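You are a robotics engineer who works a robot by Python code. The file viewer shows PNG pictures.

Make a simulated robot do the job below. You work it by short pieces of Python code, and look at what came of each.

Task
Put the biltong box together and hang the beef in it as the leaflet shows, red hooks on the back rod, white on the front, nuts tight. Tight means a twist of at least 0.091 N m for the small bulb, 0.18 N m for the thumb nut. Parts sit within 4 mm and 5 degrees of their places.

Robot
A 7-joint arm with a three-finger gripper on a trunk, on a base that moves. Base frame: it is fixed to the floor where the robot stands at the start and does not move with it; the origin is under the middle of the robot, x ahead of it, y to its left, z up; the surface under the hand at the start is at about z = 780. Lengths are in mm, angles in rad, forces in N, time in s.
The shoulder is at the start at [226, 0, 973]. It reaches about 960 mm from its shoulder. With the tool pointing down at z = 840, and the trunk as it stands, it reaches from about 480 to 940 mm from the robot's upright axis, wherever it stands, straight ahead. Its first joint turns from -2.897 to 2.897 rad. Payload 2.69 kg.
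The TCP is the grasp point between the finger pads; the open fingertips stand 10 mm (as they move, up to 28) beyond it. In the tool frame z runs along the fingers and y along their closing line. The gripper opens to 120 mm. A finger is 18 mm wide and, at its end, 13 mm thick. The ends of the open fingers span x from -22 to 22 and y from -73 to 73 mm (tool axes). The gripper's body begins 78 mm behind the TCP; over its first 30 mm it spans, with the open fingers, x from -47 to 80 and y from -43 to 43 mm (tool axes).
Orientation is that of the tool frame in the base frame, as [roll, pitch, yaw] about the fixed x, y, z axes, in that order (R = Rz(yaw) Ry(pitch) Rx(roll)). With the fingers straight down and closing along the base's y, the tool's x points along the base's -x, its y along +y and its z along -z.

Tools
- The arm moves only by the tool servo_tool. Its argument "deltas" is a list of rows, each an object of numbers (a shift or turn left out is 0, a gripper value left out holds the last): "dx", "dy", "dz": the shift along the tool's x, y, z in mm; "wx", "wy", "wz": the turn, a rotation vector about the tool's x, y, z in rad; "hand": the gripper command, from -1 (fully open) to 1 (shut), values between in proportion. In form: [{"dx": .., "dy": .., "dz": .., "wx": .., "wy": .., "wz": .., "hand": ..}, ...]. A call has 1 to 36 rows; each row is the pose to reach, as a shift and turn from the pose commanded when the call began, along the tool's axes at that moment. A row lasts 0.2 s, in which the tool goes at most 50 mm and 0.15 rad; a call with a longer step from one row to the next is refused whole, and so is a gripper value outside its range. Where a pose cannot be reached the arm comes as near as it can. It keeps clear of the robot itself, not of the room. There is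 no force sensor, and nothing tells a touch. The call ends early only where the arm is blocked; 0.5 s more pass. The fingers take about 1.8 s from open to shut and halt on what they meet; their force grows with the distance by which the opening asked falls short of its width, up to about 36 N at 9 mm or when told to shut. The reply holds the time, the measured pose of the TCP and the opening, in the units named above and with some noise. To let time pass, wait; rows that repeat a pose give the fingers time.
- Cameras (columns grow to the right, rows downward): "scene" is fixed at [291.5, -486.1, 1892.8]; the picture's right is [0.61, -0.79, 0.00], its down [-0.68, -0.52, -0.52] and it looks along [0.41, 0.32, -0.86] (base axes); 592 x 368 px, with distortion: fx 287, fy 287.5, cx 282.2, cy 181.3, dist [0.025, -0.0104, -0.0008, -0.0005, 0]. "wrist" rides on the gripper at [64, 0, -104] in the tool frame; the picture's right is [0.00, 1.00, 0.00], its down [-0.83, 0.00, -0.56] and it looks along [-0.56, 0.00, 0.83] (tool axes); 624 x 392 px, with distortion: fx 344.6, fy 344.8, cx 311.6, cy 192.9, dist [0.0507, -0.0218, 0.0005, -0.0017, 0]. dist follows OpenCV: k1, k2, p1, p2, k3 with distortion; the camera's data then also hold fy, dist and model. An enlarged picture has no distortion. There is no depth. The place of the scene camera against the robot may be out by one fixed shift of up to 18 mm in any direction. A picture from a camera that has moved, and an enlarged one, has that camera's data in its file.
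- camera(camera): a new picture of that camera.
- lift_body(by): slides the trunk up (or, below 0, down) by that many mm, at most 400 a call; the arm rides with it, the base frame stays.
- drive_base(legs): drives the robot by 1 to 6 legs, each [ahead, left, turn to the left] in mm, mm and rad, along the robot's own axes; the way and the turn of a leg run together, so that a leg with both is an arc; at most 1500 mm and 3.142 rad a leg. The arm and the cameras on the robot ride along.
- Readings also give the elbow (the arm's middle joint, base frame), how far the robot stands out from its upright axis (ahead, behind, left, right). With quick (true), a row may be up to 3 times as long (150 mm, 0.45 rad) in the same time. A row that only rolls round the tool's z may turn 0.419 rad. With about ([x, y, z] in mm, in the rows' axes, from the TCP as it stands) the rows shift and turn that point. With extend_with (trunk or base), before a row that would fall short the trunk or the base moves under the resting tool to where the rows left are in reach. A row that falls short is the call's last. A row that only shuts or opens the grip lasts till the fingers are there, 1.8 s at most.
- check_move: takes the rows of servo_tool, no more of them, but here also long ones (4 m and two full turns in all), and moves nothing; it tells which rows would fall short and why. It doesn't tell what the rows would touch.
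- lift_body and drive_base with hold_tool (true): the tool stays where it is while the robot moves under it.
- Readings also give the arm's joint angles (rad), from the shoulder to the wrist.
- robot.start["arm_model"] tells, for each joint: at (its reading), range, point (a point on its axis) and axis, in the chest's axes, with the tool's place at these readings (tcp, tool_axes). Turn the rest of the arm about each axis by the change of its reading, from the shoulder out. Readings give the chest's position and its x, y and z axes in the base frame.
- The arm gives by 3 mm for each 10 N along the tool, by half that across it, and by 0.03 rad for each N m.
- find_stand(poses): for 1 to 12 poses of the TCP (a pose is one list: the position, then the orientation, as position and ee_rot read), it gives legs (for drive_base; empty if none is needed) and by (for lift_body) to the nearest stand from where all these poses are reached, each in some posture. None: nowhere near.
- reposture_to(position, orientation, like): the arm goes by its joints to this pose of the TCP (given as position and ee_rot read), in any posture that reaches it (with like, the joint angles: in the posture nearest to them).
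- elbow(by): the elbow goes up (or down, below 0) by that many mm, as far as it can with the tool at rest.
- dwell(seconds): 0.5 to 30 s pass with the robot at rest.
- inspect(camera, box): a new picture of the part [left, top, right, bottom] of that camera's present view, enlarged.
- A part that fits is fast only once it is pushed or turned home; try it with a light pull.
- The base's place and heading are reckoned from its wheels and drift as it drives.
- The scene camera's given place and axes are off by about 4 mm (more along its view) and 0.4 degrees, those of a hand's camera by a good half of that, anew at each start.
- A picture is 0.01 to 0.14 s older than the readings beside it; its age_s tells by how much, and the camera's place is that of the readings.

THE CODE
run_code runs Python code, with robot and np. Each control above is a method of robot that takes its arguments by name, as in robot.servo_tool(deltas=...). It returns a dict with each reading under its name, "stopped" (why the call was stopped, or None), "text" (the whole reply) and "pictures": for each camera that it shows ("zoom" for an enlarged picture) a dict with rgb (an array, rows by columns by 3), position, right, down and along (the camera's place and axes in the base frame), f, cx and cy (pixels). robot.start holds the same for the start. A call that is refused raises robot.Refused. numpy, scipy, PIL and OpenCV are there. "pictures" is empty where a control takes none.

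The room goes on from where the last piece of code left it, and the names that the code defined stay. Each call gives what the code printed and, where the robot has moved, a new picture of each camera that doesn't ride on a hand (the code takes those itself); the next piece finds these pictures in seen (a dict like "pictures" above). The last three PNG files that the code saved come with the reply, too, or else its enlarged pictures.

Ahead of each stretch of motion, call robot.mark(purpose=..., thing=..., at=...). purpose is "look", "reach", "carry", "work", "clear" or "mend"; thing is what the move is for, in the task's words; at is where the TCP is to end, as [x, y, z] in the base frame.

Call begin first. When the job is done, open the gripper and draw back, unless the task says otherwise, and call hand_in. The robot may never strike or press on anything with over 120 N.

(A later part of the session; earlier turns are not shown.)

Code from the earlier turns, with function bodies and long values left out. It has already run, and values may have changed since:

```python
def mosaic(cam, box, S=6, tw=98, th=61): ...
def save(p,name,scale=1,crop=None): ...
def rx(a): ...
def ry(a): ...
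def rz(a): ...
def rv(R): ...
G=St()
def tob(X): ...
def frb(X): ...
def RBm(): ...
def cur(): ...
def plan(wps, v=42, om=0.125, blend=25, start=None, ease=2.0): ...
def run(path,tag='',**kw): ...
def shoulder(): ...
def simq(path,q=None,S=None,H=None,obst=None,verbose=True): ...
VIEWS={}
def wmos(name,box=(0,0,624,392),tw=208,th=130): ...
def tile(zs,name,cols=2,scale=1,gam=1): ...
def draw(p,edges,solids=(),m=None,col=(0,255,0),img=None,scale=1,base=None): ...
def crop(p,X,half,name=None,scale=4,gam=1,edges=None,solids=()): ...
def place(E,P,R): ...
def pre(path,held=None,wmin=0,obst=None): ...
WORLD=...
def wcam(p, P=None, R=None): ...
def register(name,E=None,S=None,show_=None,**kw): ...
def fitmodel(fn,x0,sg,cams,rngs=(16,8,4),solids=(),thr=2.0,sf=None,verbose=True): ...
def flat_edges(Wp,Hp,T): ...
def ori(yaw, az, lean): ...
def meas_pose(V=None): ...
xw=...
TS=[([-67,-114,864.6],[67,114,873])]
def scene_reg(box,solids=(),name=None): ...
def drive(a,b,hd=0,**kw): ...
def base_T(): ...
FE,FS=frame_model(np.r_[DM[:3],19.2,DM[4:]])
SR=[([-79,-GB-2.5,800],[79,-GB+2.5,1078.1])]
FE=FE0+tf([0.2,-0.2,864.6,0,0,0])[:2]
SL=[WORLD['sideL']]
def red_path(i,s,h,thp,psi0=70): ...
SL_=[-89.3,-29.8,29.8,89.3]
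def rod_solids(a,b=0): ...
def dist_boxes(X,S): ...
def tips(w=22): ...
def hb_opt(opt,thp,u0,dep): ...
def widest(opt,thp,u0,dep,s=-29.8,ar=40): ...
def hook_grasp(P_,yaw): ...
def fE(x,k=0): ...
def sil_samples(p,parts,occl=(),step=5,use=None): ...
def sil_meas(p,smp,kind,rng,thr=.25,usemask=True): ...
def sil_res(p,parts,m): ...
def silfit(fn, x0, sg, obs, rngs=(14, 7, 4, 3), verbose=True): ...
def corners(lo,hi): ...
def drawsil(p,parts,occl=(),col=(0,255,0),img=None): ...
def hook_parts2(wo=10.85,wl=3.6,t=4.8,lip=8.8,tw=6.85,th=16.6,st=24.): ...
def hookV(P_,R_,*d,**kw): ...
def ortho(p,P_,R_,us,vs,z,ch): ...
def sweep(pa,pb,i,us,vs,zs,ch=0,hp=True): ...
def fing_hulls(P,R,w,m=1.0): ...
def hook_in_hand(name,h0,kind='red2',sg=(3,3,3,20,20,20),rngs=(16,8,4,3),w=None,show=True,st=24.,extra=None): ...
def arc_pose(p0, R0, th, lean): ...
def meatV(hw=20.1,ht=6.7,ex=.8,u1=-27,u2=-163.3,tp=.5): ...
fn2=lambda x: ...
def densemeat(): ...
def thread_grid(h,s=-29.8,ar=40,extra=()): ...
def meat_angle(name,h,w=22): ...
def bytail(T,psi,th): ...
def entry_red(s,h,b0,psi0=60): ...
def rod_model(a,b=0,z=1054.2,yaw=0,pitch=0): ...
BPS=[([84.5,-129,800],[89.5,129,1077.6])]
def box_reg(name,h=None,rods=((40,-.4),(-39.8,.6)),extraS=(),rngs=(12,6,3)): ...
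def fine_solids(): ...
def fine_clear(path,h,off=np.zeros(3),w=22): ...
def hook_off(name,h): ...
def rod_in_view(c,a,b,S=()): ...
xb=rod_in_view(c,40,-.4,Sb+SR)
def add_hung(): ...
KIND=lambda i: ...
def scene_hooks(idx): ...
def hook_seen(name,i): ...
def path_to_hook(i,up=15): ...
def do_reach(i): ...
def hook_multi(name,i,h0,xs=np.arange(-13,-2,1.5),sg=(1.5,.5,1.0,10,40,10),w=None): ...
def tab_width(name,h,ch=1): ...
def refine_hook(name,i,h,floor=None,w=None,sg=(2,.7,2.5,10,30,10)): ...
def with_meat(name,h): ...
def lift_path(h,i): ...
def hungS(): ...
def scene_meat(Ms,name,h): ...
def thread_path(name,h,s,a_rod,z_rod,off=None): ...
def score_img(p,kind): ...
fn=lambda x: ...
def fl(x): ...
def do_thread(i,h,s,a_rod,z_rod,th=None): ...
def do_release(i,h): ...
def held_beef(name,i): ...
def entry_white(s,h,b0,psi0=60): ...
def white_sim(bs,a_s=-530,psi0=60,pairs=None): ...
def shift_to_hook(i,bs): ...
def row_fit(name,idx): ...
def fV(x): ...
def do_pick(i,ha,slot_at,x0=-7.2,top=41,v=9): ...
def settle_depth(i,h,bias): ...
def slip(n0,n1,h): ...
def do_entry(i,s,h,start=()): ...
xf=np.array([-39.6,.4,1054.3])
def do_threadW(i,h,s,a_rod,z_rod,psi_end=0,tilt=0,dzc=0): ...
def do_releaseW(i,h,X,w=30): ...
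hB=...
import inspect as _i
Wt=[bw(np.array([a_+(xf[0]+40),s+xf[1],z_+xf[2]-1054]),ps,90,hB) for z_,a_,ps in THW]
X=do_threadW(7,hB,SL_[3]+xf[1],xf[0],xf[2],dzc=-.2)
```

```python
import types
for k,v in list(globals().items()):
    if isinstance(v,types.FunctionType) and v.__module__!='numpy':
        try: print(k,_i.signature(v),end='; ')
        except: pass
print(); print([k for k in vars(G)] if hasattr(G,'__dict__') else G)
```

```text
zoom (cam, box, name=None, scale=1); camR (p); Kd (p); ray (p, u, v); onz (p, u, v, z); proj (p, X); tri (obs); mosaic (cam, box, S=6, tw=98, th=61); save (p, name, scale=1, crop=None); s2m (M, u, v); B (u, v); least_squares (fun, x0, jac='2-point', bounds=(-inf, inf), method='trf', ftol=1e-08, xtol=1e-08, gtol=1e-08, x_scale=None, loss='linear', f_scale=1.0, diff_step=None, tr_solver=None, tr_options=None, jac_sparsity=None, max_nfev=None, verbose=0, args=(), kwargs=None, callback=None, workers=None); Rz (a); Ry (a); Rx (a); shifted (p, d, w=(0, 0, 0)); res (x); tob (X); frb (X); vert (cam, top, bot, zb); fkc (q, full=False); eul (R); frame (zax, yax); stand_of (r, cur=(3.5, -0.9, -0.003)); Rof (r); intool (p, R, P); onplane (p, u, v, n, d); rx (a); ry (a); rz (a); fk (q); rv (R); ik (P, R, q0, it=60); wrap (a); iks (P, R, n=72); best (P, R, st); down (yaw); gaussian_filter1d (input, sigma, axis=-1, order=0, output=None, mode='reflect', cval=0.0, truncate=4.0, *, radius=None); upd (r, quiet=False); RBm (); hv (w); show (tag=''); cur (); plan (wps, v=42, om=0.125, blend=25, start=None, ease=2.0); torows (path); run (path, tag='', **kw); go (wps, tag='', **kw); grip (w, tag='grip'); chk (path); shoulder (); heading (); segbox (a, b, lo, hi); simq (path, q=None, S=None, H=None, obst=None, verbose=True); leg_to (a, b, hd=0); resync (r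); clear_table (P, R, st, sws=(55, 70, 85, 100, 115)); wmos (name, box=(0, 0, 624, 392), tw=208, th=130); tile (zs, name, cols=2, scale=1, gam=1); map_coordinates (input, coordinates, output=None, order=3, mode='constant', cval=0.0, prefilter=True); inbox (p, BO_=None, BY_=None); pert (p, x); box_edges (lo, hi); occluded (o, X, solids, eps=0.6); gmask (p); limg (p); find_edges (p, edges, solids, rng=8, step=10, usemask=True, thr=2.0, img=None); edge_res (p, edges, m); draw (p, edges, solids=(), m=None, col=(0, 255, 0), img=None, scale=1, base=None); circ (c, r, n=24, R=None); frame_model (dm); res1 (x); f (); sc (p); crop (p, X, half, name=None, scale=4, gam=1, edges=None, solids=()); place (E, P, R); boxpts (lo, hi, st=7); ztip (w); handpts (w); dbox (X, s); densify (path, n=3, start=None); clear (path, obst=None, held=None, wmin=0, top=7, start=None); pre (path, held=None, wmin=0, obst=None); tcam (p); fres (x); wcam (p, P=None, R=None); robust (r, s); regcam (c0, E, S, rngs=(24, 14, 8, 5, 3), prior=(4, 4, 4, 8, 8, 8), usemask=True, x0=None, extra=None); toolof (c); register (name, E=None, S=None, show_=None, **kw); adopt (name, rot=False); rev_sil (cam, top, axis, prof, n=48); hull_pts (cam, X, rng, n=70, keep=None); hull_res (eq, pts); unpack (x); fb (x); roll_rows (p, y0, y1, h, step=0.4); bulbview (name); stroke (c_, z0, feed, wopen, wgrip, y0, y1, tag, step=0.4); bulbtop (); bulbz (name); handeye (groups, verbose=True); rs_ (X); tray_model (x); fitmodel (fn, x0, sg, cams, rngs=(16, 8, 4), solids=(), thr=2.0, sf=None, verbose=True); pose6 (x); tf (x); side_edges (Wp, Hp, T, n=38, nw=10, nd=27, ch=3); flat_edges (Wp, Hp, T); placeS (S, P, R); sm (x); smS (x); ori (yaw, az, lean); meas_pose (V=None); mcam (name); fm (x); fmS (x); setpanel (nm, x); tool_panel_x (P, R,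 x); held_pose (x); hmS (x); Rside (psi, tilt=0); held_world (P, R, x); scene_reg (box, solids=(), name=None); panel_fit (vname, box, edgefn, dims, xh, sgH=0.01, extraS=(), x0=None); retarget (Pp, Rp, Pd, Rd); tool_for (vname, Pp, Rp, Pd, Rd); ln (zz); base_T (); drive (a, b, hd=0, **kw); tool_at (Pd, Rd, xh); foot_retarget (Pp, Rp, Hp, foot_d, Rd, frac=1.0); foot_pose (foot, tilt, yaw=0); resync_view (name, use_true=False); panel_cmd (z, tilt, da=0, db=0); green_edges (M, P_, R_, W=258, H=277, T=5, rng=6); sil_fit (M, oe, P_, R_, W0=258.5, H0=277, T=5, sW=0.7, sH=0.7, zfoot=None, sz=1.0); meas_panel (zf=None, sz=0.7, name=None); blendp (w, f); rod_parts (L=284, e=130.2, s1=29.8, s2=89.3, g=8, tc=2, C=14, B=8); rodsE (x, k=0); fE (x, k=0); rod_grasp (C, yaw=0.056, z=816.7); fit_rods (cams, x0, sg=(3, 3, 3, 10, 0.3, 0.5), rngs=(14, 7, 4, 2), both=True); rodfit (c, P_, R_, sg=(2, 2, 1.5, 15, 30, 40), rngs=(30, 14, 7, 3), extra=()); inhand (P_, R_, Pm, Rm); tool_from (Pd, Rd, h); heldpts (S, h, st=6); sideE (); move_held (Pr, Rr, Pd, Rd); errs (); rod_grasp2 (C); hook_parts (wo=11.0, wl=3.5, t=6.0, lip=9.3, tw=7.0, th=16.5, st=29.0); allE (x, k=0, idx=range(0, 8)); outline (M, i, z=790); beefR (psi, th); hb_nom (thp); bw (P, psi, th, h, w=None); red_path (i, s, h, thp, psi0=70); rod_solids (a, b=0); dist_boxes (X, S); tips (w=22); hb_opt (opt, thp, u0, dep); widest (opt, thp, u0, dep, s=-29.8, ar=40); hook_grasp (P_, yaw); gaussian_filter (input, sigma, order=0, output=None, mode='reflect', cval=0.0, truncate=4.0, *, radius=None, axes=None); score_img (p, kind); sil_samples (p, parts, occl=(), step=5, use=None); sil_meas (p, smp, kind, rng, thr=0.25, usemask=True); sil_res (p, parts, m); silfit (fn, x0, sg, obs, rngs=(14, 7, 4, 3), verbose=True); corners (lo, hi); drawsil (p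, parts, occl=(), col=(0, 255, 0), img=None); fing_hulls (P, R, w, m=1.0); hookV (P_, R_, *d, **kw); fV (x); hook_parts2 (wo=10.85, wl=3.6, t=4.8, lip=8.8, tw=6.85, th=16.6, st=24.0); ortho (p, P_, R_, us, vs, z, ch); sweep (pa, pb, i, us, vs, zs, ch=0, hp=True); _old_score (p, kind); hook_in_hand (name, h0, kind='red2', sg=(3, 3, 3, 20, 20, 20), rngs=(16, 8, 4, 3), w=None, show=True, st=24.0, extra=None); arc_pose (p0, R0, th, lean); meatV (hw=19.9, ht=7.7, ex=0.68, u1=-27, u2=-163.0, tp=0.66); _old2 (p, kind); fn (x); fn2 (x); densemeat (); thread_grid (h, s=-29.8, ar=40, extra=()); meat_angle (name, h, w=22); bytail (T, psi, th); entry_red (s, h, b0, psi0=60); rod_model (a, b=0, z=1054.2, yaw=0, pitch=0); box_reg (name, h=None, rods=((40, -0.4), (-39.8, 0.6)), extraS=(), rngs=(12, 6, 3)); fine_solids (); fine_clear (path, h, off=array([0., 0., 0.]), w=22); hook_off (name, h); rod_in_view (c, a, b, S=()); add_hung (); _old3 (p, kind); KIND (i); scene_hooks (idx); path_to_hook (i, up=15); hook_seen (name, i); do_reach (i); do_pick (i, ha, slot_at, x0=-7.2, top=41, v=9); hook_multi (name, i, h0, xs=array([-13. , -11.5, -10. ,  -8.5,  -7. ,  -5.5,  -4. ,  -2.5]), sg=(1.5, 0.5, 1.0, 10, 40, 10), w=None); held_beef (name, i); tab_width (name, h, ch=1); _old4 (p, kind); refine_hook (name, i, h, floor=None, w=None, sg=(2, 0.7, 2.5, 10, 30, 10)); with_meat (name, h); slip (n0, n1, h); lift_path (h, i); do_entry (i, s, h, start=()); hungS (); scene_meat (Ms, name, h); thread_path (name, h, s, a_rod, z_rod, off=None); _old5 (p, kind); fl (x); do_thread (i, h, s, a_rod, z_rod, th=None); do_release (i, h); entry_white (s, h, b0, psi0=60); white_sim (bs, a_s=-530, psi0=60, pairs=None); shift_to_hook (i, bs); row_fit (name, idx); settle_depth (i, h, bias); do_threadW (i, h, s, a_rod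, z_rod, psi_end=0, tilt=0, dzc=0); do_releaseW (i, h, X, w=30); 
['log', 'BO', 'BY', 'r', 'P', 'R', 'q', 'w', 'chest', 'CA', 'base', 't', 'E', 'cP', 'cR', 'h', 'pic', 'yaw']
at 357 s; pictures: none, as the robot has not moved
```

```python
print(shoulder(),G.q,tob(base_T()[0]))
def winpath(lean,side,dz=12,db=0):
    R=ori(90*side,90*side,lean);Rp=rz(.054)@R
    Pp=np.array([91.6,447+db,1058.7-dz]);Ph=np.array([-87,db,1084+277-dz]);Ps=np.array([-87,db,800.4+277-dz])
    return [(Pp-Rp[:,2]*60,Rp),(Pp,Rp),(Pp+[0,0,50],Rp),(Pp+[-60,-60,200],Rp),(np.array([-87,280,1084+277-dz]),R),(Ph,R),(Ps,R)]
for side,bs in ((1,350),(1,300),(1,400),(-1,88.5),(-1,40)):
  for lean in (35,45,55,65):
    W=winpath(lean,side)
    p,R=cur();S=np.array([-757.7+226,bs,1032.])
    pth=plan([(p+[0,bs-88.5,100],R)]+W,start=(p+[0,bs-88.5,0],R),v=45,om=.14)
    print(side,bs,lean,end=' ');simq(pth,G.q,S,np.eye(3))
```

```text
[-531.7   89.3 1031.5] [-1.   1.6  1.   1.5  1.   1.7  0.8] [-757.7   88.9   -5.4]
1 350 35 sim: rows 32 maxerr 2.1 0.010 forearm axis clear 110 FL row 31 margins [1.89, 0.0, 1.35, 0.54, 1.38, 0.0, 1.66] q [-0.23, 1.51, 0.9, 1.64, 1.48, 1.64, 0.15] E [-174.  405. 1033.]
1 350 45 sim: rows 32 maxerr 0.0 0.000 forearm axis clear 123 rack row 8 margins [1.89, 0.0, 1.4, 0.48, 1.68, 0.03, 1.64] q [-0.47, 1.7, 1.17, 1.73, 1.18, 1.18, 0.24] E [-200.  481. 1094.]
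1 350 55 sim: rows 33 maxerr 0.0 0.000 forearm axis clear 103 rack row 9 margins [1.89, 0.05, 1.32, 0.5, 1.8, 0.05, 1.66] q [-0.57, 1.71, 1.24, 1.81, 1.07, 0.93, 0.34] E [-215.  514. 1093.]
1 350 65 sim: rows 33 maxerr 0.0 0.000 forearm axis clear 75 rack row 9 margins [1.89, 0.15, 1.32, 0.53, 1.81, 0.07, 1.67] q [-0.62, 1.61, 1.25, 1.87, 1.06, 0.78, 0.4] E [-220.  532. 1056.]
1 300 35 sim: rows 33 maxerr 7.0 0.034 forearm axis clear 116 FL row 32 margins [1.89, 0.0, 0.81, 0.16, 1.52, 0.0, 1.38] q [-0.4, 1.57, 0.96, 1.71, 1.35, 1.58, 0.19] E [-189.  414. 1051.]
1 300 45 sim: rows 33 maxerr 12.6 0.019 forearm axis clear 124 FL row 32 margins [1.89, 0.0, 0.25, 0.08, 1.77, 0.0, 1.33] q [-0.6, 1.71, 1.16, 1.79, 1.09, 1.18, 0.31] E [-221.  474. 1097.]
1 300 55 sim: rows 33 maxerr 16.1 0.030 forearm axis clear 102 rack row 9 margins [1.84, 0.0, 0.53, 0.1, 1.87, 0.0, 1.36] q [-0.73, 1.8, 1.3, 1.86, 0.86, 0.87, 0.5] E [-249.  507. 1124.]
1 300 65 sim: rows 33 maxerr 12.0 0.039 forearm axis clear 75 rack row 9 margins [1.73, 0.0, 0.89, 0.1, 1.87, 0.0, 1.4] q [-0.8, 1.83, 1.4, 1.91, 0.61, 0.66, 0.74] E [-266.  526. 1129.]
1 400 35 sim: rows 32 maxerr 1.9 0.008 forearm axis clear 91 FL row 31 margins [1.89, 0.0, 1.46, 0.47, 1.1, 0.0, 1.83] q [0.04, 1.38, 0.68, 1.54, 1.76, 1.83, 0.15] E [-174.  364.  992.]
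1 400 45 sim: rows 32 maxerr 0.0 0.000 forearm axis clear 123 FL row 31 margins [1.89, 0.0, 1.42, 0.77, 1.58, 0.12, 1.83] q [-0.32, 1.67, 1.14, 1.65, 1.28, 1.21, 0.18] E [-183.  482. 1082.]
1 400 55 sim: rows 32 maxerr 0.0 0.000 forearm axis clear 96 rack row 8 margins [1.89, 0.02, 1.28, 0.77, 1.76, 0.16, 1.81] q [-0.45, 1.75, 1.29, 1.74, 1.1, 0.88, 0.29] E [-200.  523. 1105.]
1 400 65 sim: rows 32 maxerr 0.0 0.000 forearm axis clear 75 rack row 8 margins [1.89, 0.12, 1.27, 0.76, 1.77, 0.16, 1.79] q [-0.5, 1.66, 1.29, 1.81, 1.09, 0.72, 0.35] E [-202.  543. 1072.]
-1 88.5 35 sim: rows 50 maxerr 206.7 1.155 forearm axis clear 25 FL row 24 margins [1.63, 0.0, 0.33, 0.64, 0.48, 0.0, 0.0] q [-0.51, 2.16, 1.45, 1.91, 1.17, 2.01, 3.0] E [-255.  203. 1235.]
-1 88.5 45 sim: rows 50 maxerr 212.9 1.121 forearm axis clear 12 FL row 29 margins [1.62, 0.0, 0.0, 0.58, 0.57, 0.0, 0.0] q [-0.46, 2.16, 1.55, 1.92, 1.21, 2.01, 3.0] E [-250.  191. 1234.]
-1 88.5 55 sim: rows 50 maxerr 218.9 1.140 forearm axis clear 7 FL row 23 margins [1.61, 0.0, 0.0, 0.49, 0.58, 0.0, 0.0] q [-0.41, 2.16, 1.66, 1.93, 1.24, 2.01, 3.0] E [-242.  175. 1231.]
-1 88.5 65 sim: rows 50 maxerr 224.0 1.188 forearm axis clear 0 FL row 23 margins [1.59, 0.0, 0.0, 0.41, 0.59, 0.0, 0.0] q [-0.32, 2.16, 1.8, 1.92, 1.28, 2.01, 3.0] E [-233.  151. 1227.]
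-1 40 35 sim: rows 50 maxerr 235.9 1.627 forearm axis clear 81 FL row 49 margins [1.36, 0.0, 0.0, 0.0, 0.0, 0.0, 0.0] q [-0.15, 1.96, 2.57, 0.03, 2.86, -2.01, 1.32] E [-188.   74. 1140.]
-1 40 45 sim: rows 50 maxerr 220.5 1.205 forearm axis clear 10 FL row 23 margins [1.56, 0.0, 0.0, 0.55, 0.37, 0.0, 0.0] q [-0.58, 2.16, 1.52, 2.0, 1.24, 2.01, 3.0] E [-263.  173. 1235.]
-1 40 55 sim: rows 50 maxerr 224.2 1.181 forearm axis clear 0 FL row 23 margins [1.55, 0.0, 0.0, 0.46, 0.42, 0.0, 0.0] q [-0.52, 2.16, 1.63, 2.01, 1.29, 2.01, 3.0] E [-254.  158. 1231.]
-1 40 65 sim: rows 50 maxerr 226.9 1.217 forearm axis clear 0 FL row 23 margins [1.54, 0.0, 0.0, 0.39, 0.45, 0.0, 0.0] q [-0.44, 2.16, 1.78, 2.0, 1.33, 2.01, 3.0] E [-243.  137. 1227.]
at 357 s; pictures: none, as the robot has not moved
```

```python
p,R=cur();print(np.round(R,3))
RW=ori(90,90,48)
W=[(p-R[:,2]*36,R,28),(np.array([-15,150,1145.]),RW,44)]
path=plan(W,v=24,blend=14,ease=2.5)
r=pre(path,wmin=28);assert 'every row' in r['text']
robot.mark(purpose='clear',thing='beef with white hook',at=frb(W[-1][0]).tolist())
assert run(path,'clear');V=wmos('all8');c,E,S=box_reg('all8',None,rods=(tuple(xb),tuple(xf)),extraS=hungS(),rngs=(16,8,4,3));save(draw(c,E,S),'w.png',.8)
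```

```text
[[ 0.  -1.  -0. ]
 [-0.8 -0.  -0.6]
 [ 0.6  0.  -0.8]]
sim: rows 7 maxerr 0.0 0.000 forearm axis clear 169 FL row 0 margins [1.88, 0.47, 1.57, 1.04, 1.87, 0.17, 2.09] q [-0.95, 1.66, 0.9, 1.23, 0.89, 1.84, 0.91] E [-302.  364. 1086.]
clear: ['knuck/FL 3.5@0', 'fing/tab7 6.9@1', 'fing/rodF 7.2@0', 'fing/FL 7.8@1', 'knuck/studF 9.4@0', 'knuck/sideL 12.5@0', 'fing/sideL 12.6@3']
check: every row is in reach
clear t=358.6 tcp(box) [ -15.7  151.7 1144.6] err [-0.7  1.7 -0.4] rerr(mrad) [ 2.8  2.4 -2.5] w=43.2 q=[-0.96, 1.67, 0.92, 1.23, 0.87, 1.83, 0.93] E [-305.  366. 1092.] chestz 1037 stop=None
reg n=523 med=0.54 in=0.72 x=[-0.6  1.3  0.9  2.3  0.5 -1.3] sd=[0.2 0.2 0.1 0.7 0.8 0.6]
 true tool [ -15.7  151.5 1145.8] true-cmd [-0.7  1.5  0.8] [ 2.3  0.5 -1.3] true-meas [ 0.1 -0.2  1.2] [-0.5 -1.9  1.3]
at 359 s; pictures: scene, w.png
```

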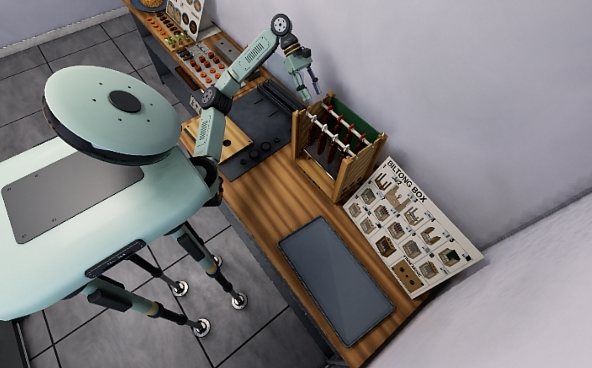

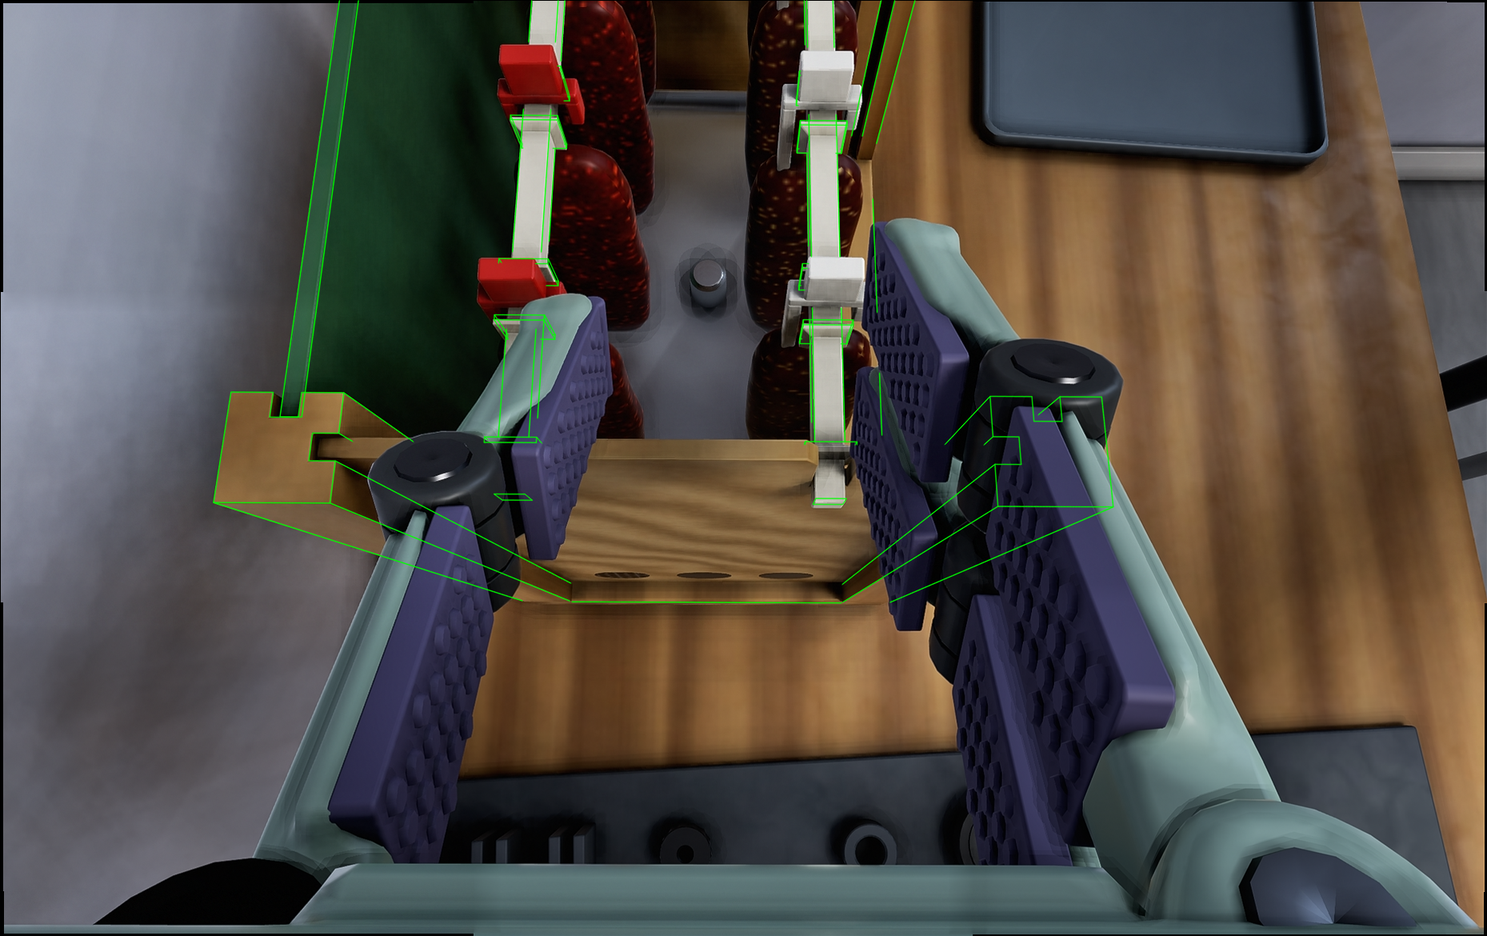

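```python
Ms=mosaic('scene',[280,80,400,210]);save(Ms,'a.png',1.3)
Ml=mosaic('scene',[335,150,490,305]);save(Ml,'b.png',1.3)
Mw=mosaic('scene',[175,40,320,180]);save(Mw,'c.png',1.3)
```

```text
at 359 s; pictures: a.png, b.png, c.png
```

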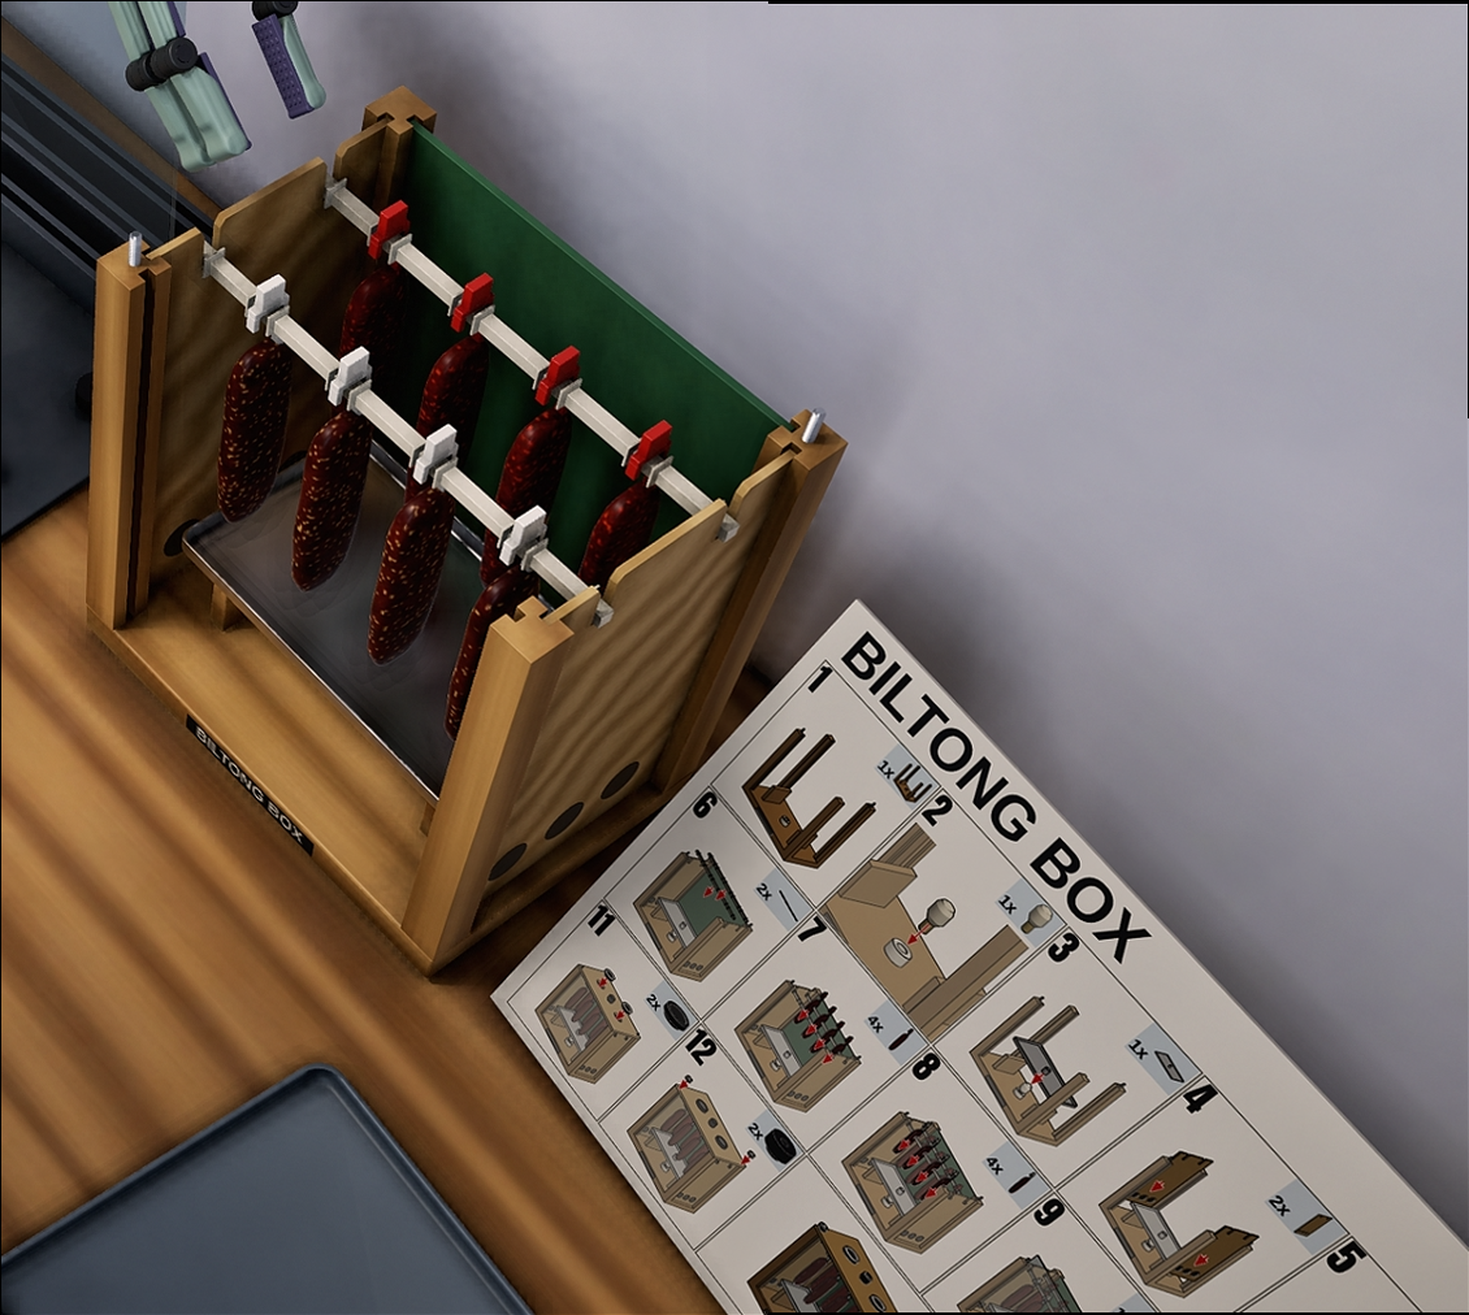

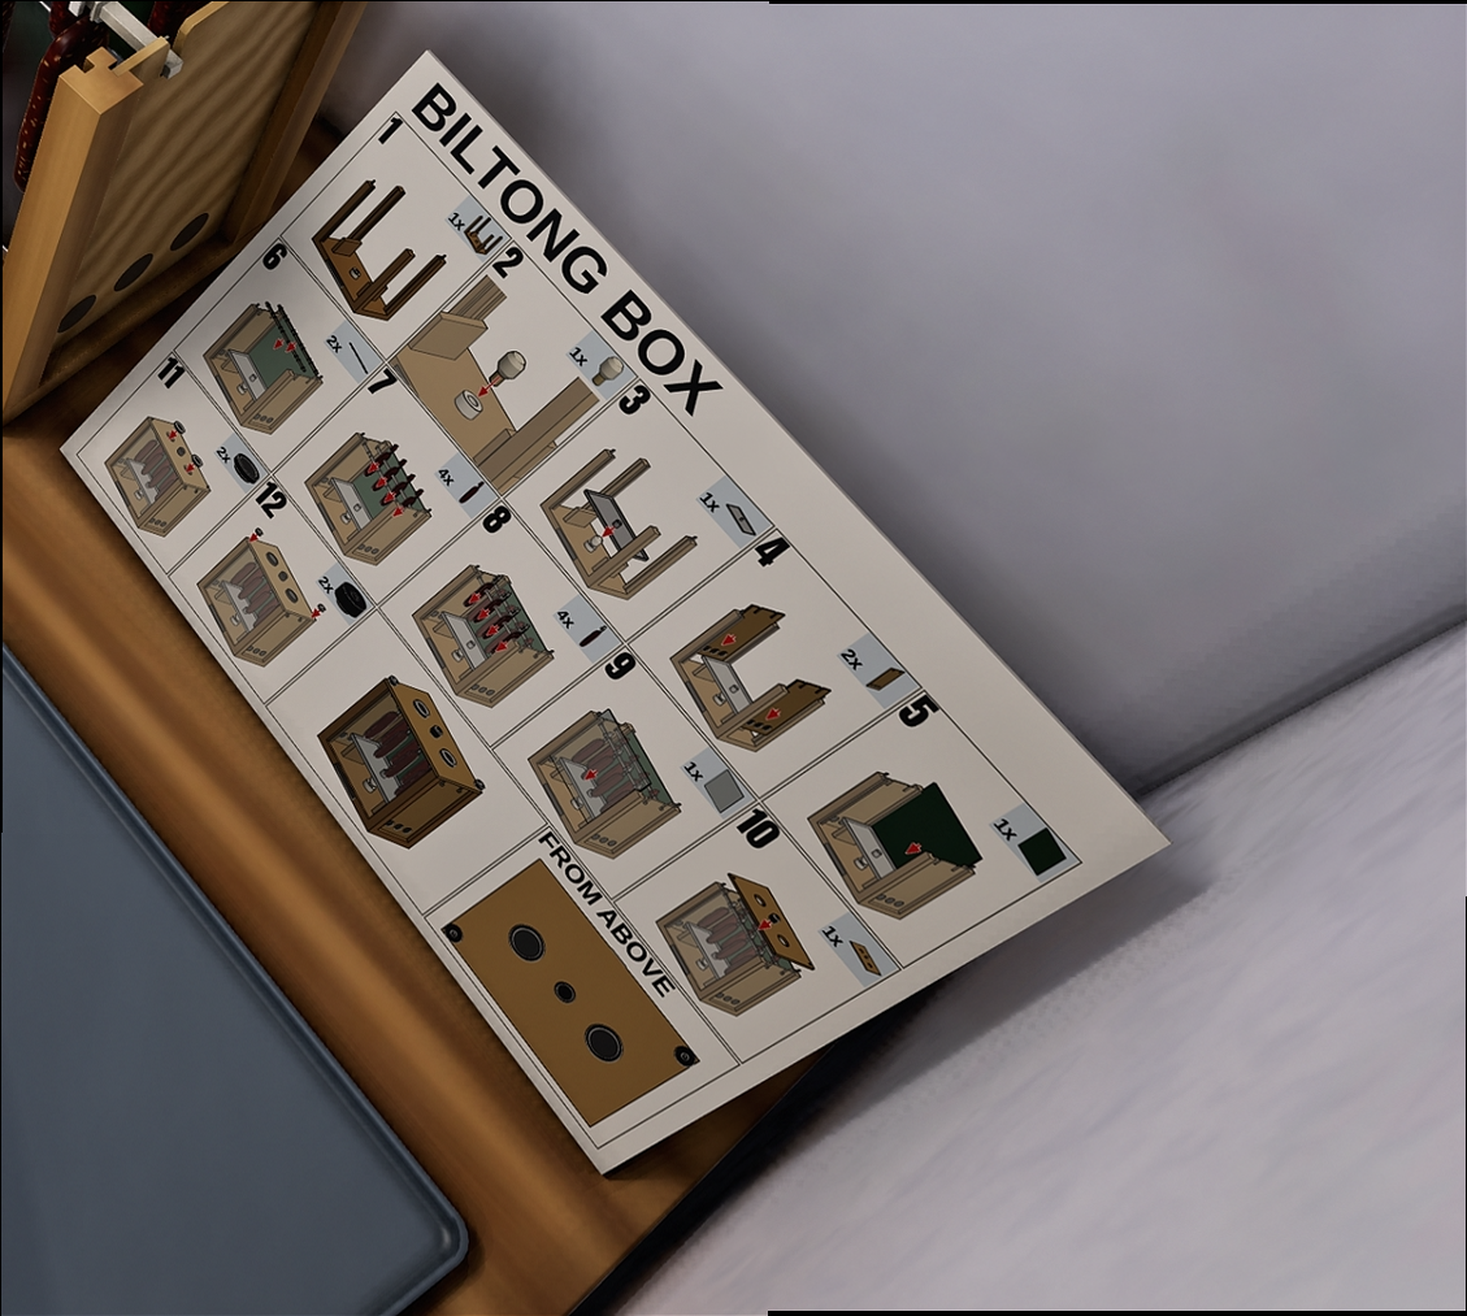

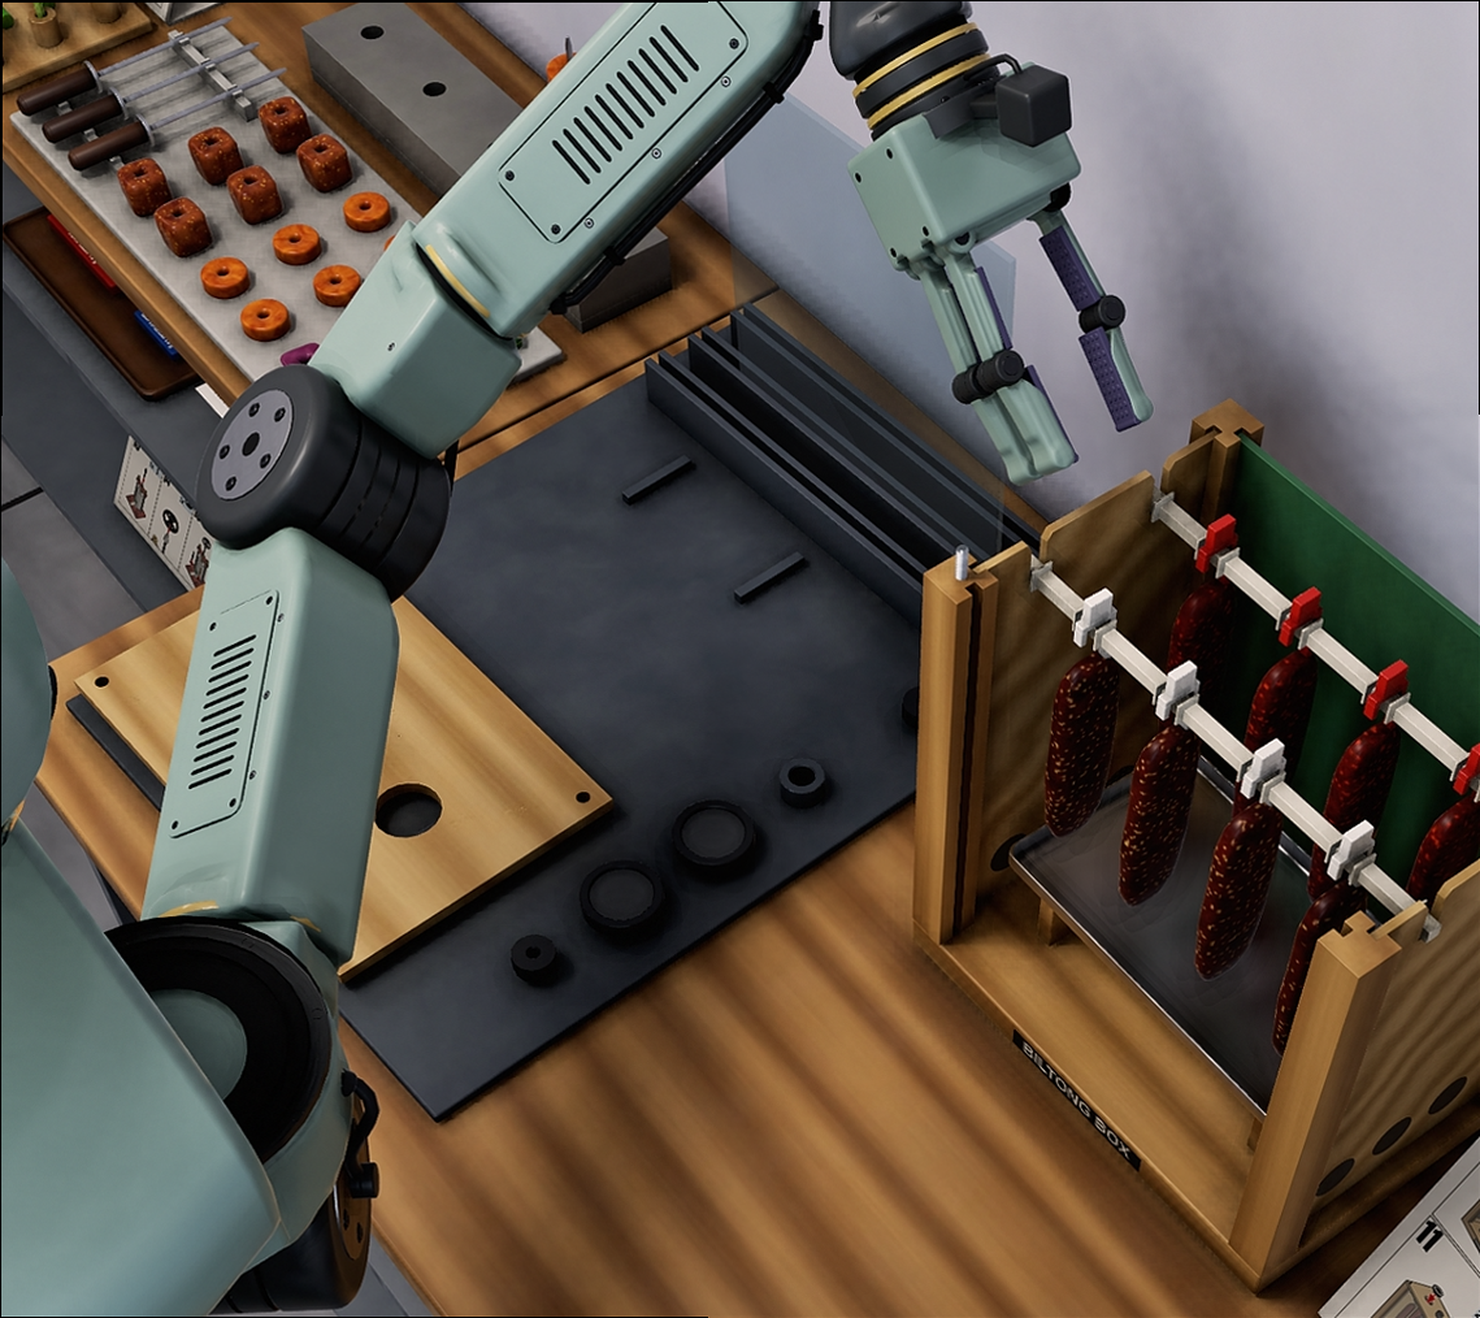

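```python
robot.mark(purpose='reach',thing='clear window',at=frb(np.array([91.6,457,1050.])).tolist())
r=drive(-757.5,392);print(r['stopped']);V=wmos('w0');save(V,'w.png',.8)
```

```text
drive t=361.4 tcp(box) [ -15.7  456.5 1142.1] err [ 0.8  0.7 -2.9] rerr(mrad) [ 2.8  2.4 -3.9] w=43.2 q=[-0.96, 1.67, 0.92, 1.23, 0.87, 1.83, 0.93] E [-303.  668. 1088.] chestz 1038 stop=None
 stand [-758.8  393.6] hd 0.18 leg [  0.4 303.2   0. ]
None
at 361 s; pictures: scene, w.png
```

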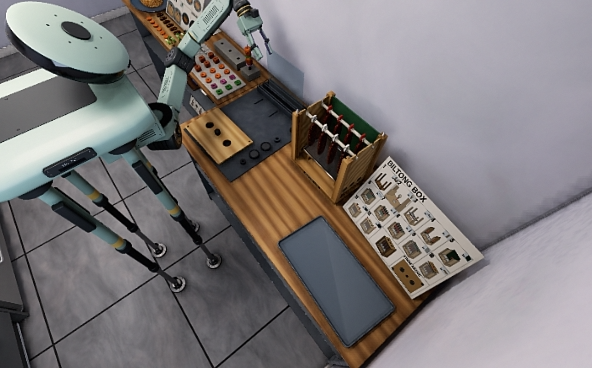

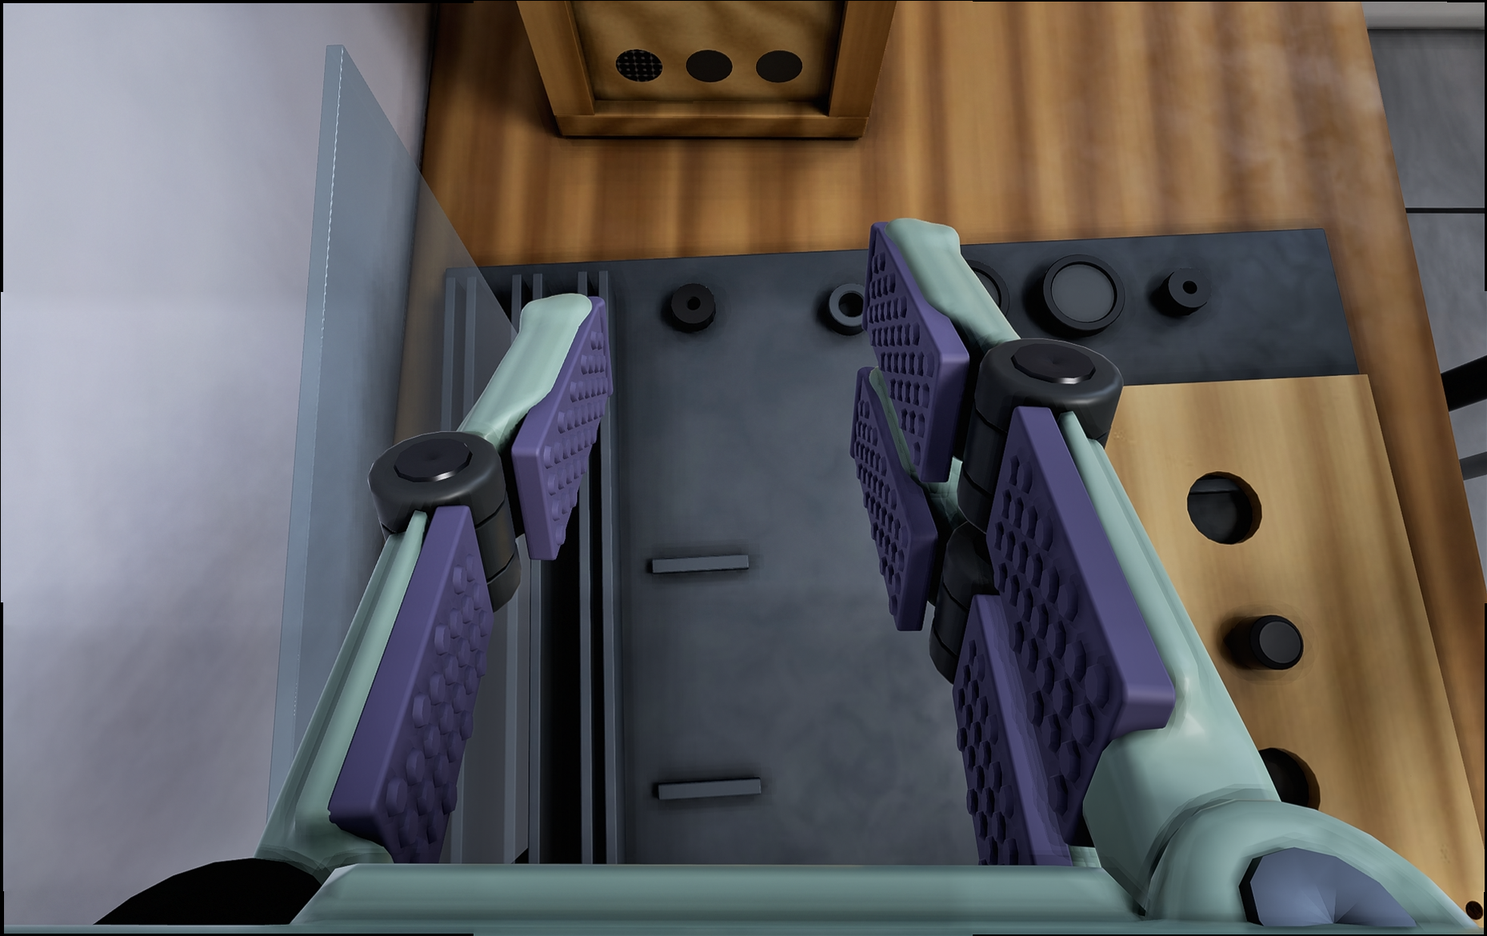

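```python
V=VIEWS['w0'];Pm,Rm=meas_pose(V);print('meas',Pm,rv(Rm@cur()[1].T)*1000,'cmd',cur()[0])
G.cP=frb(cur()[0]*[1,1,0]+[0,0,Pm[2]]) if False else G.cP
c=register('w0',E=list(FE),S=FS+TS+BPS+SR+SL,x0=np.r_[wcam(V,Pm,Rm)['position']-wcam(V)['position'],rv(Rm@(RBm().T@V['cR']).T)*1000],rngs=(30,16,8,4,3),prior=(8,8,2,3,3,8))
Msw=scene_reg([255,35,400,215],SR+SL+BPS+hungS())
def winE(x):
    R_=rz(x[5]/1000)@ry(x[4]/1000)@rx(x[3]/1000);return place(flat_edges(x[6],x[7],x[8])[0],np.array(x[:3]),R_)
rackS=[]
tile([dict(rgb=np.array(draw(c,list(FE)+winE(xw),FS)['rgb'] if isinstance(draw(c,list(FE)+winE(xw),FS),dict) else draw(c,list(FE)+winE(xw),FS)))],'w.png',cols=1,scale=.8) if False else save(draw(c,list(FE)+winE(xw),FS),'w.png',.8)
save(draw(Msw,winE(xw),FS),'s.png',1.5,crop=(0,0,700,900))
```

```text
meas [ -15.6  456.5 1142.8] [ 2.6  2.6 -3.2] cmd [ -16.5  455.8 1145. ]
reg n=132 med=0.33 in=0.99 x=[ 0.9  1.  -0.7  0.8 -0.1 -5.7] sd=[2.2 1.2 1.2 2.5 2.5 4.8]
 true tool [ -15.8  456.9 1144.2] true-cmd [ 0.7  1.1 -0.8] [ 0.8 -0.1 -5.7] true-meas [-0.1  0.3  2.2] [-2.  -2.5 -1.8]
reg n=479 med=0.30 in=0.89 x=[ 0.2 -0.2  0.  -0.2 -0.2  0.6] sd=[0.5 0.5 0.5 0.5 0.4 0.5]
 scene shift px [-0.1  0.2]
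at 361 s; pictures: w.png, s.png
```

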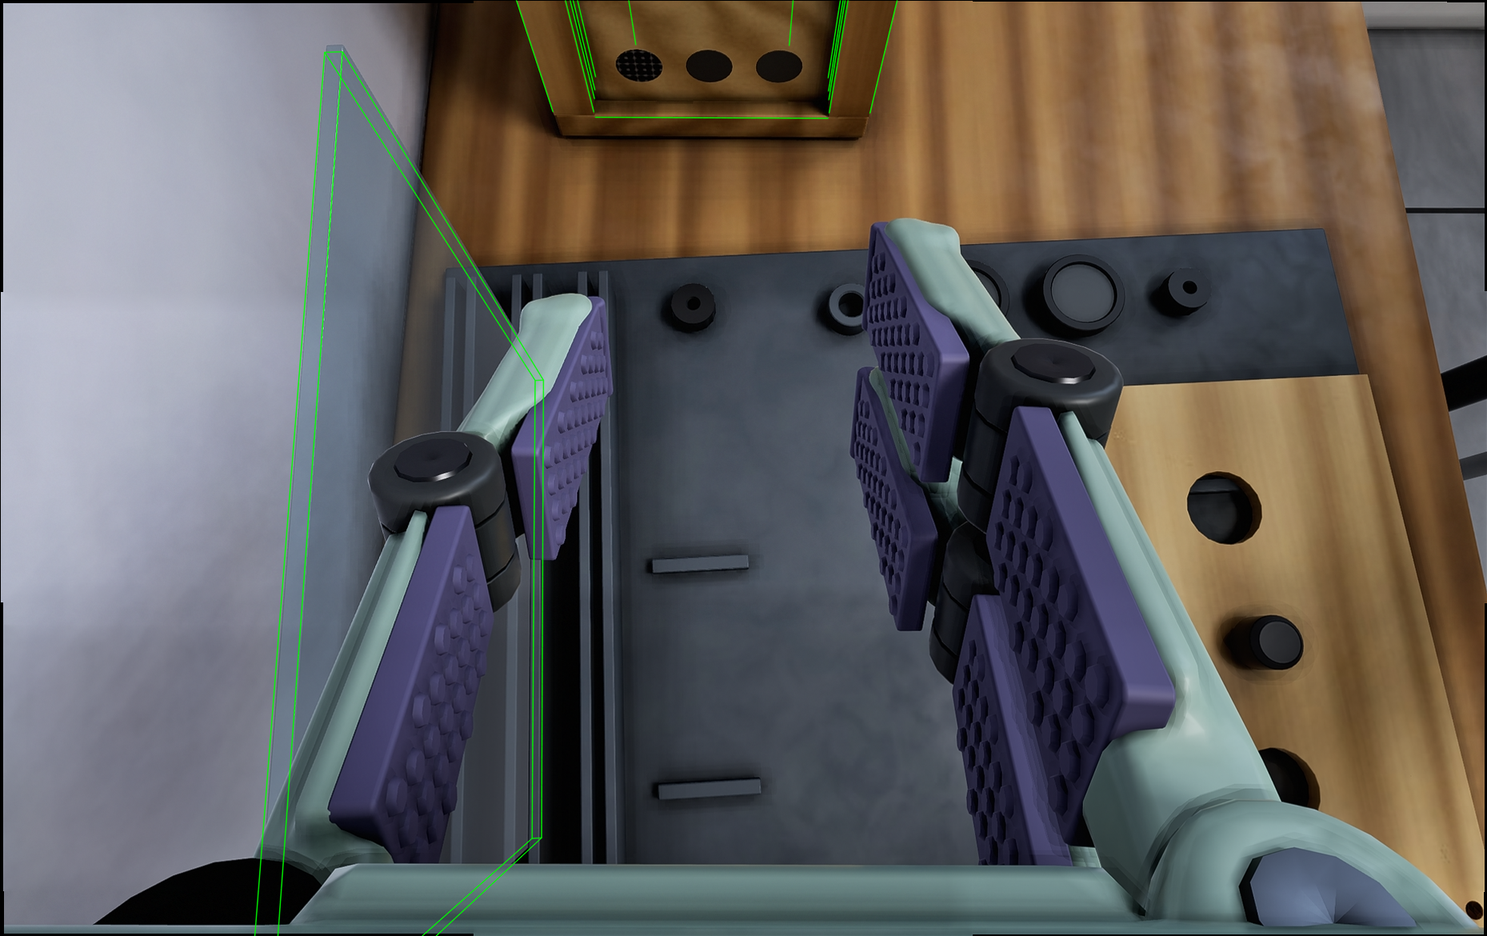

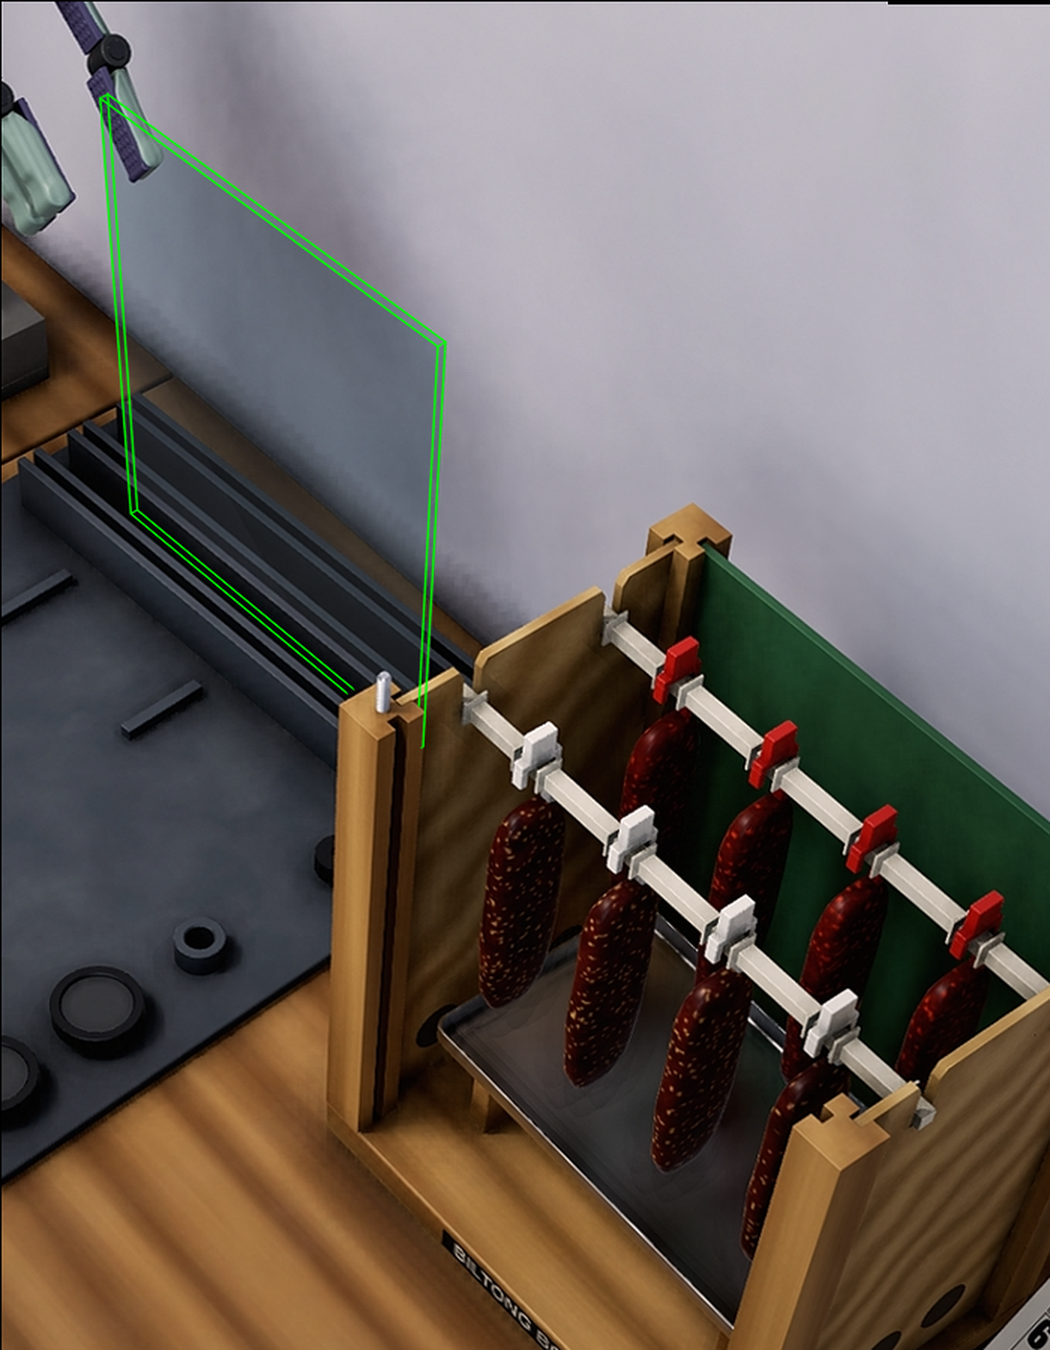

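```python
def winV(x):
    R_=rz(x[5]/1000)@ry(x[4]/1000)@rx(x[3]/1000);return corners([-x[8]/2,-x[6]/2,-x[7]],[x[8]/2,x[6]/2,0])@R_.T+np.array(x[:3])
x0=np.array(xw,float);x0[6]=258.5;x0[7]=277;x0[1]=447.5
Msw['mask']=False
xw2,ms=fitmodel(winE,x0,[3,4,2,1,8,10,1.5,.3,.2],[c,Msw],rngs=(10,5,3,2),solids=FS+SL+[(WORLD['rack'][0],WORLD['rack'][1])][:0],thr=1.5)
tile([crop(c,winV(xw2)[k],28,scale=6,edges=winE(xw2)) for k in (1,)]+[crop(Msw,winV(xw2)[k],28,scale=6,edges=winE(xw2)) for k in (1,3)]+[crop(c,[92,447,1058],28,scale=6,edges=winE(xw2))],'w.png')
print(winV(xw2))
```

```text
fit [85, 125] [0.46, 0.19] [92.407, 447.494, 1057.76, -0.041, -2.097, 58.747, 258.929, 277.018, 5.048] sd [0.321, 0.313, 0.361, 0.94, 1.261, 1.571, 0.521, 0.285, 0.129]
[[  98.1  318.1  780.7]
 [  97.5  318.1 1057.8]
 [  82.9  576.6  780.7]
 [  82.3  576.6 1057.7]
 [ 103.1  318.4  780.8]
 [ 102.5  318.4 1057.8]
 [  87.9  576.9  780.7]
 [  87.3  576.9 1057.8]]
at 361 s; pictures: w.png
```

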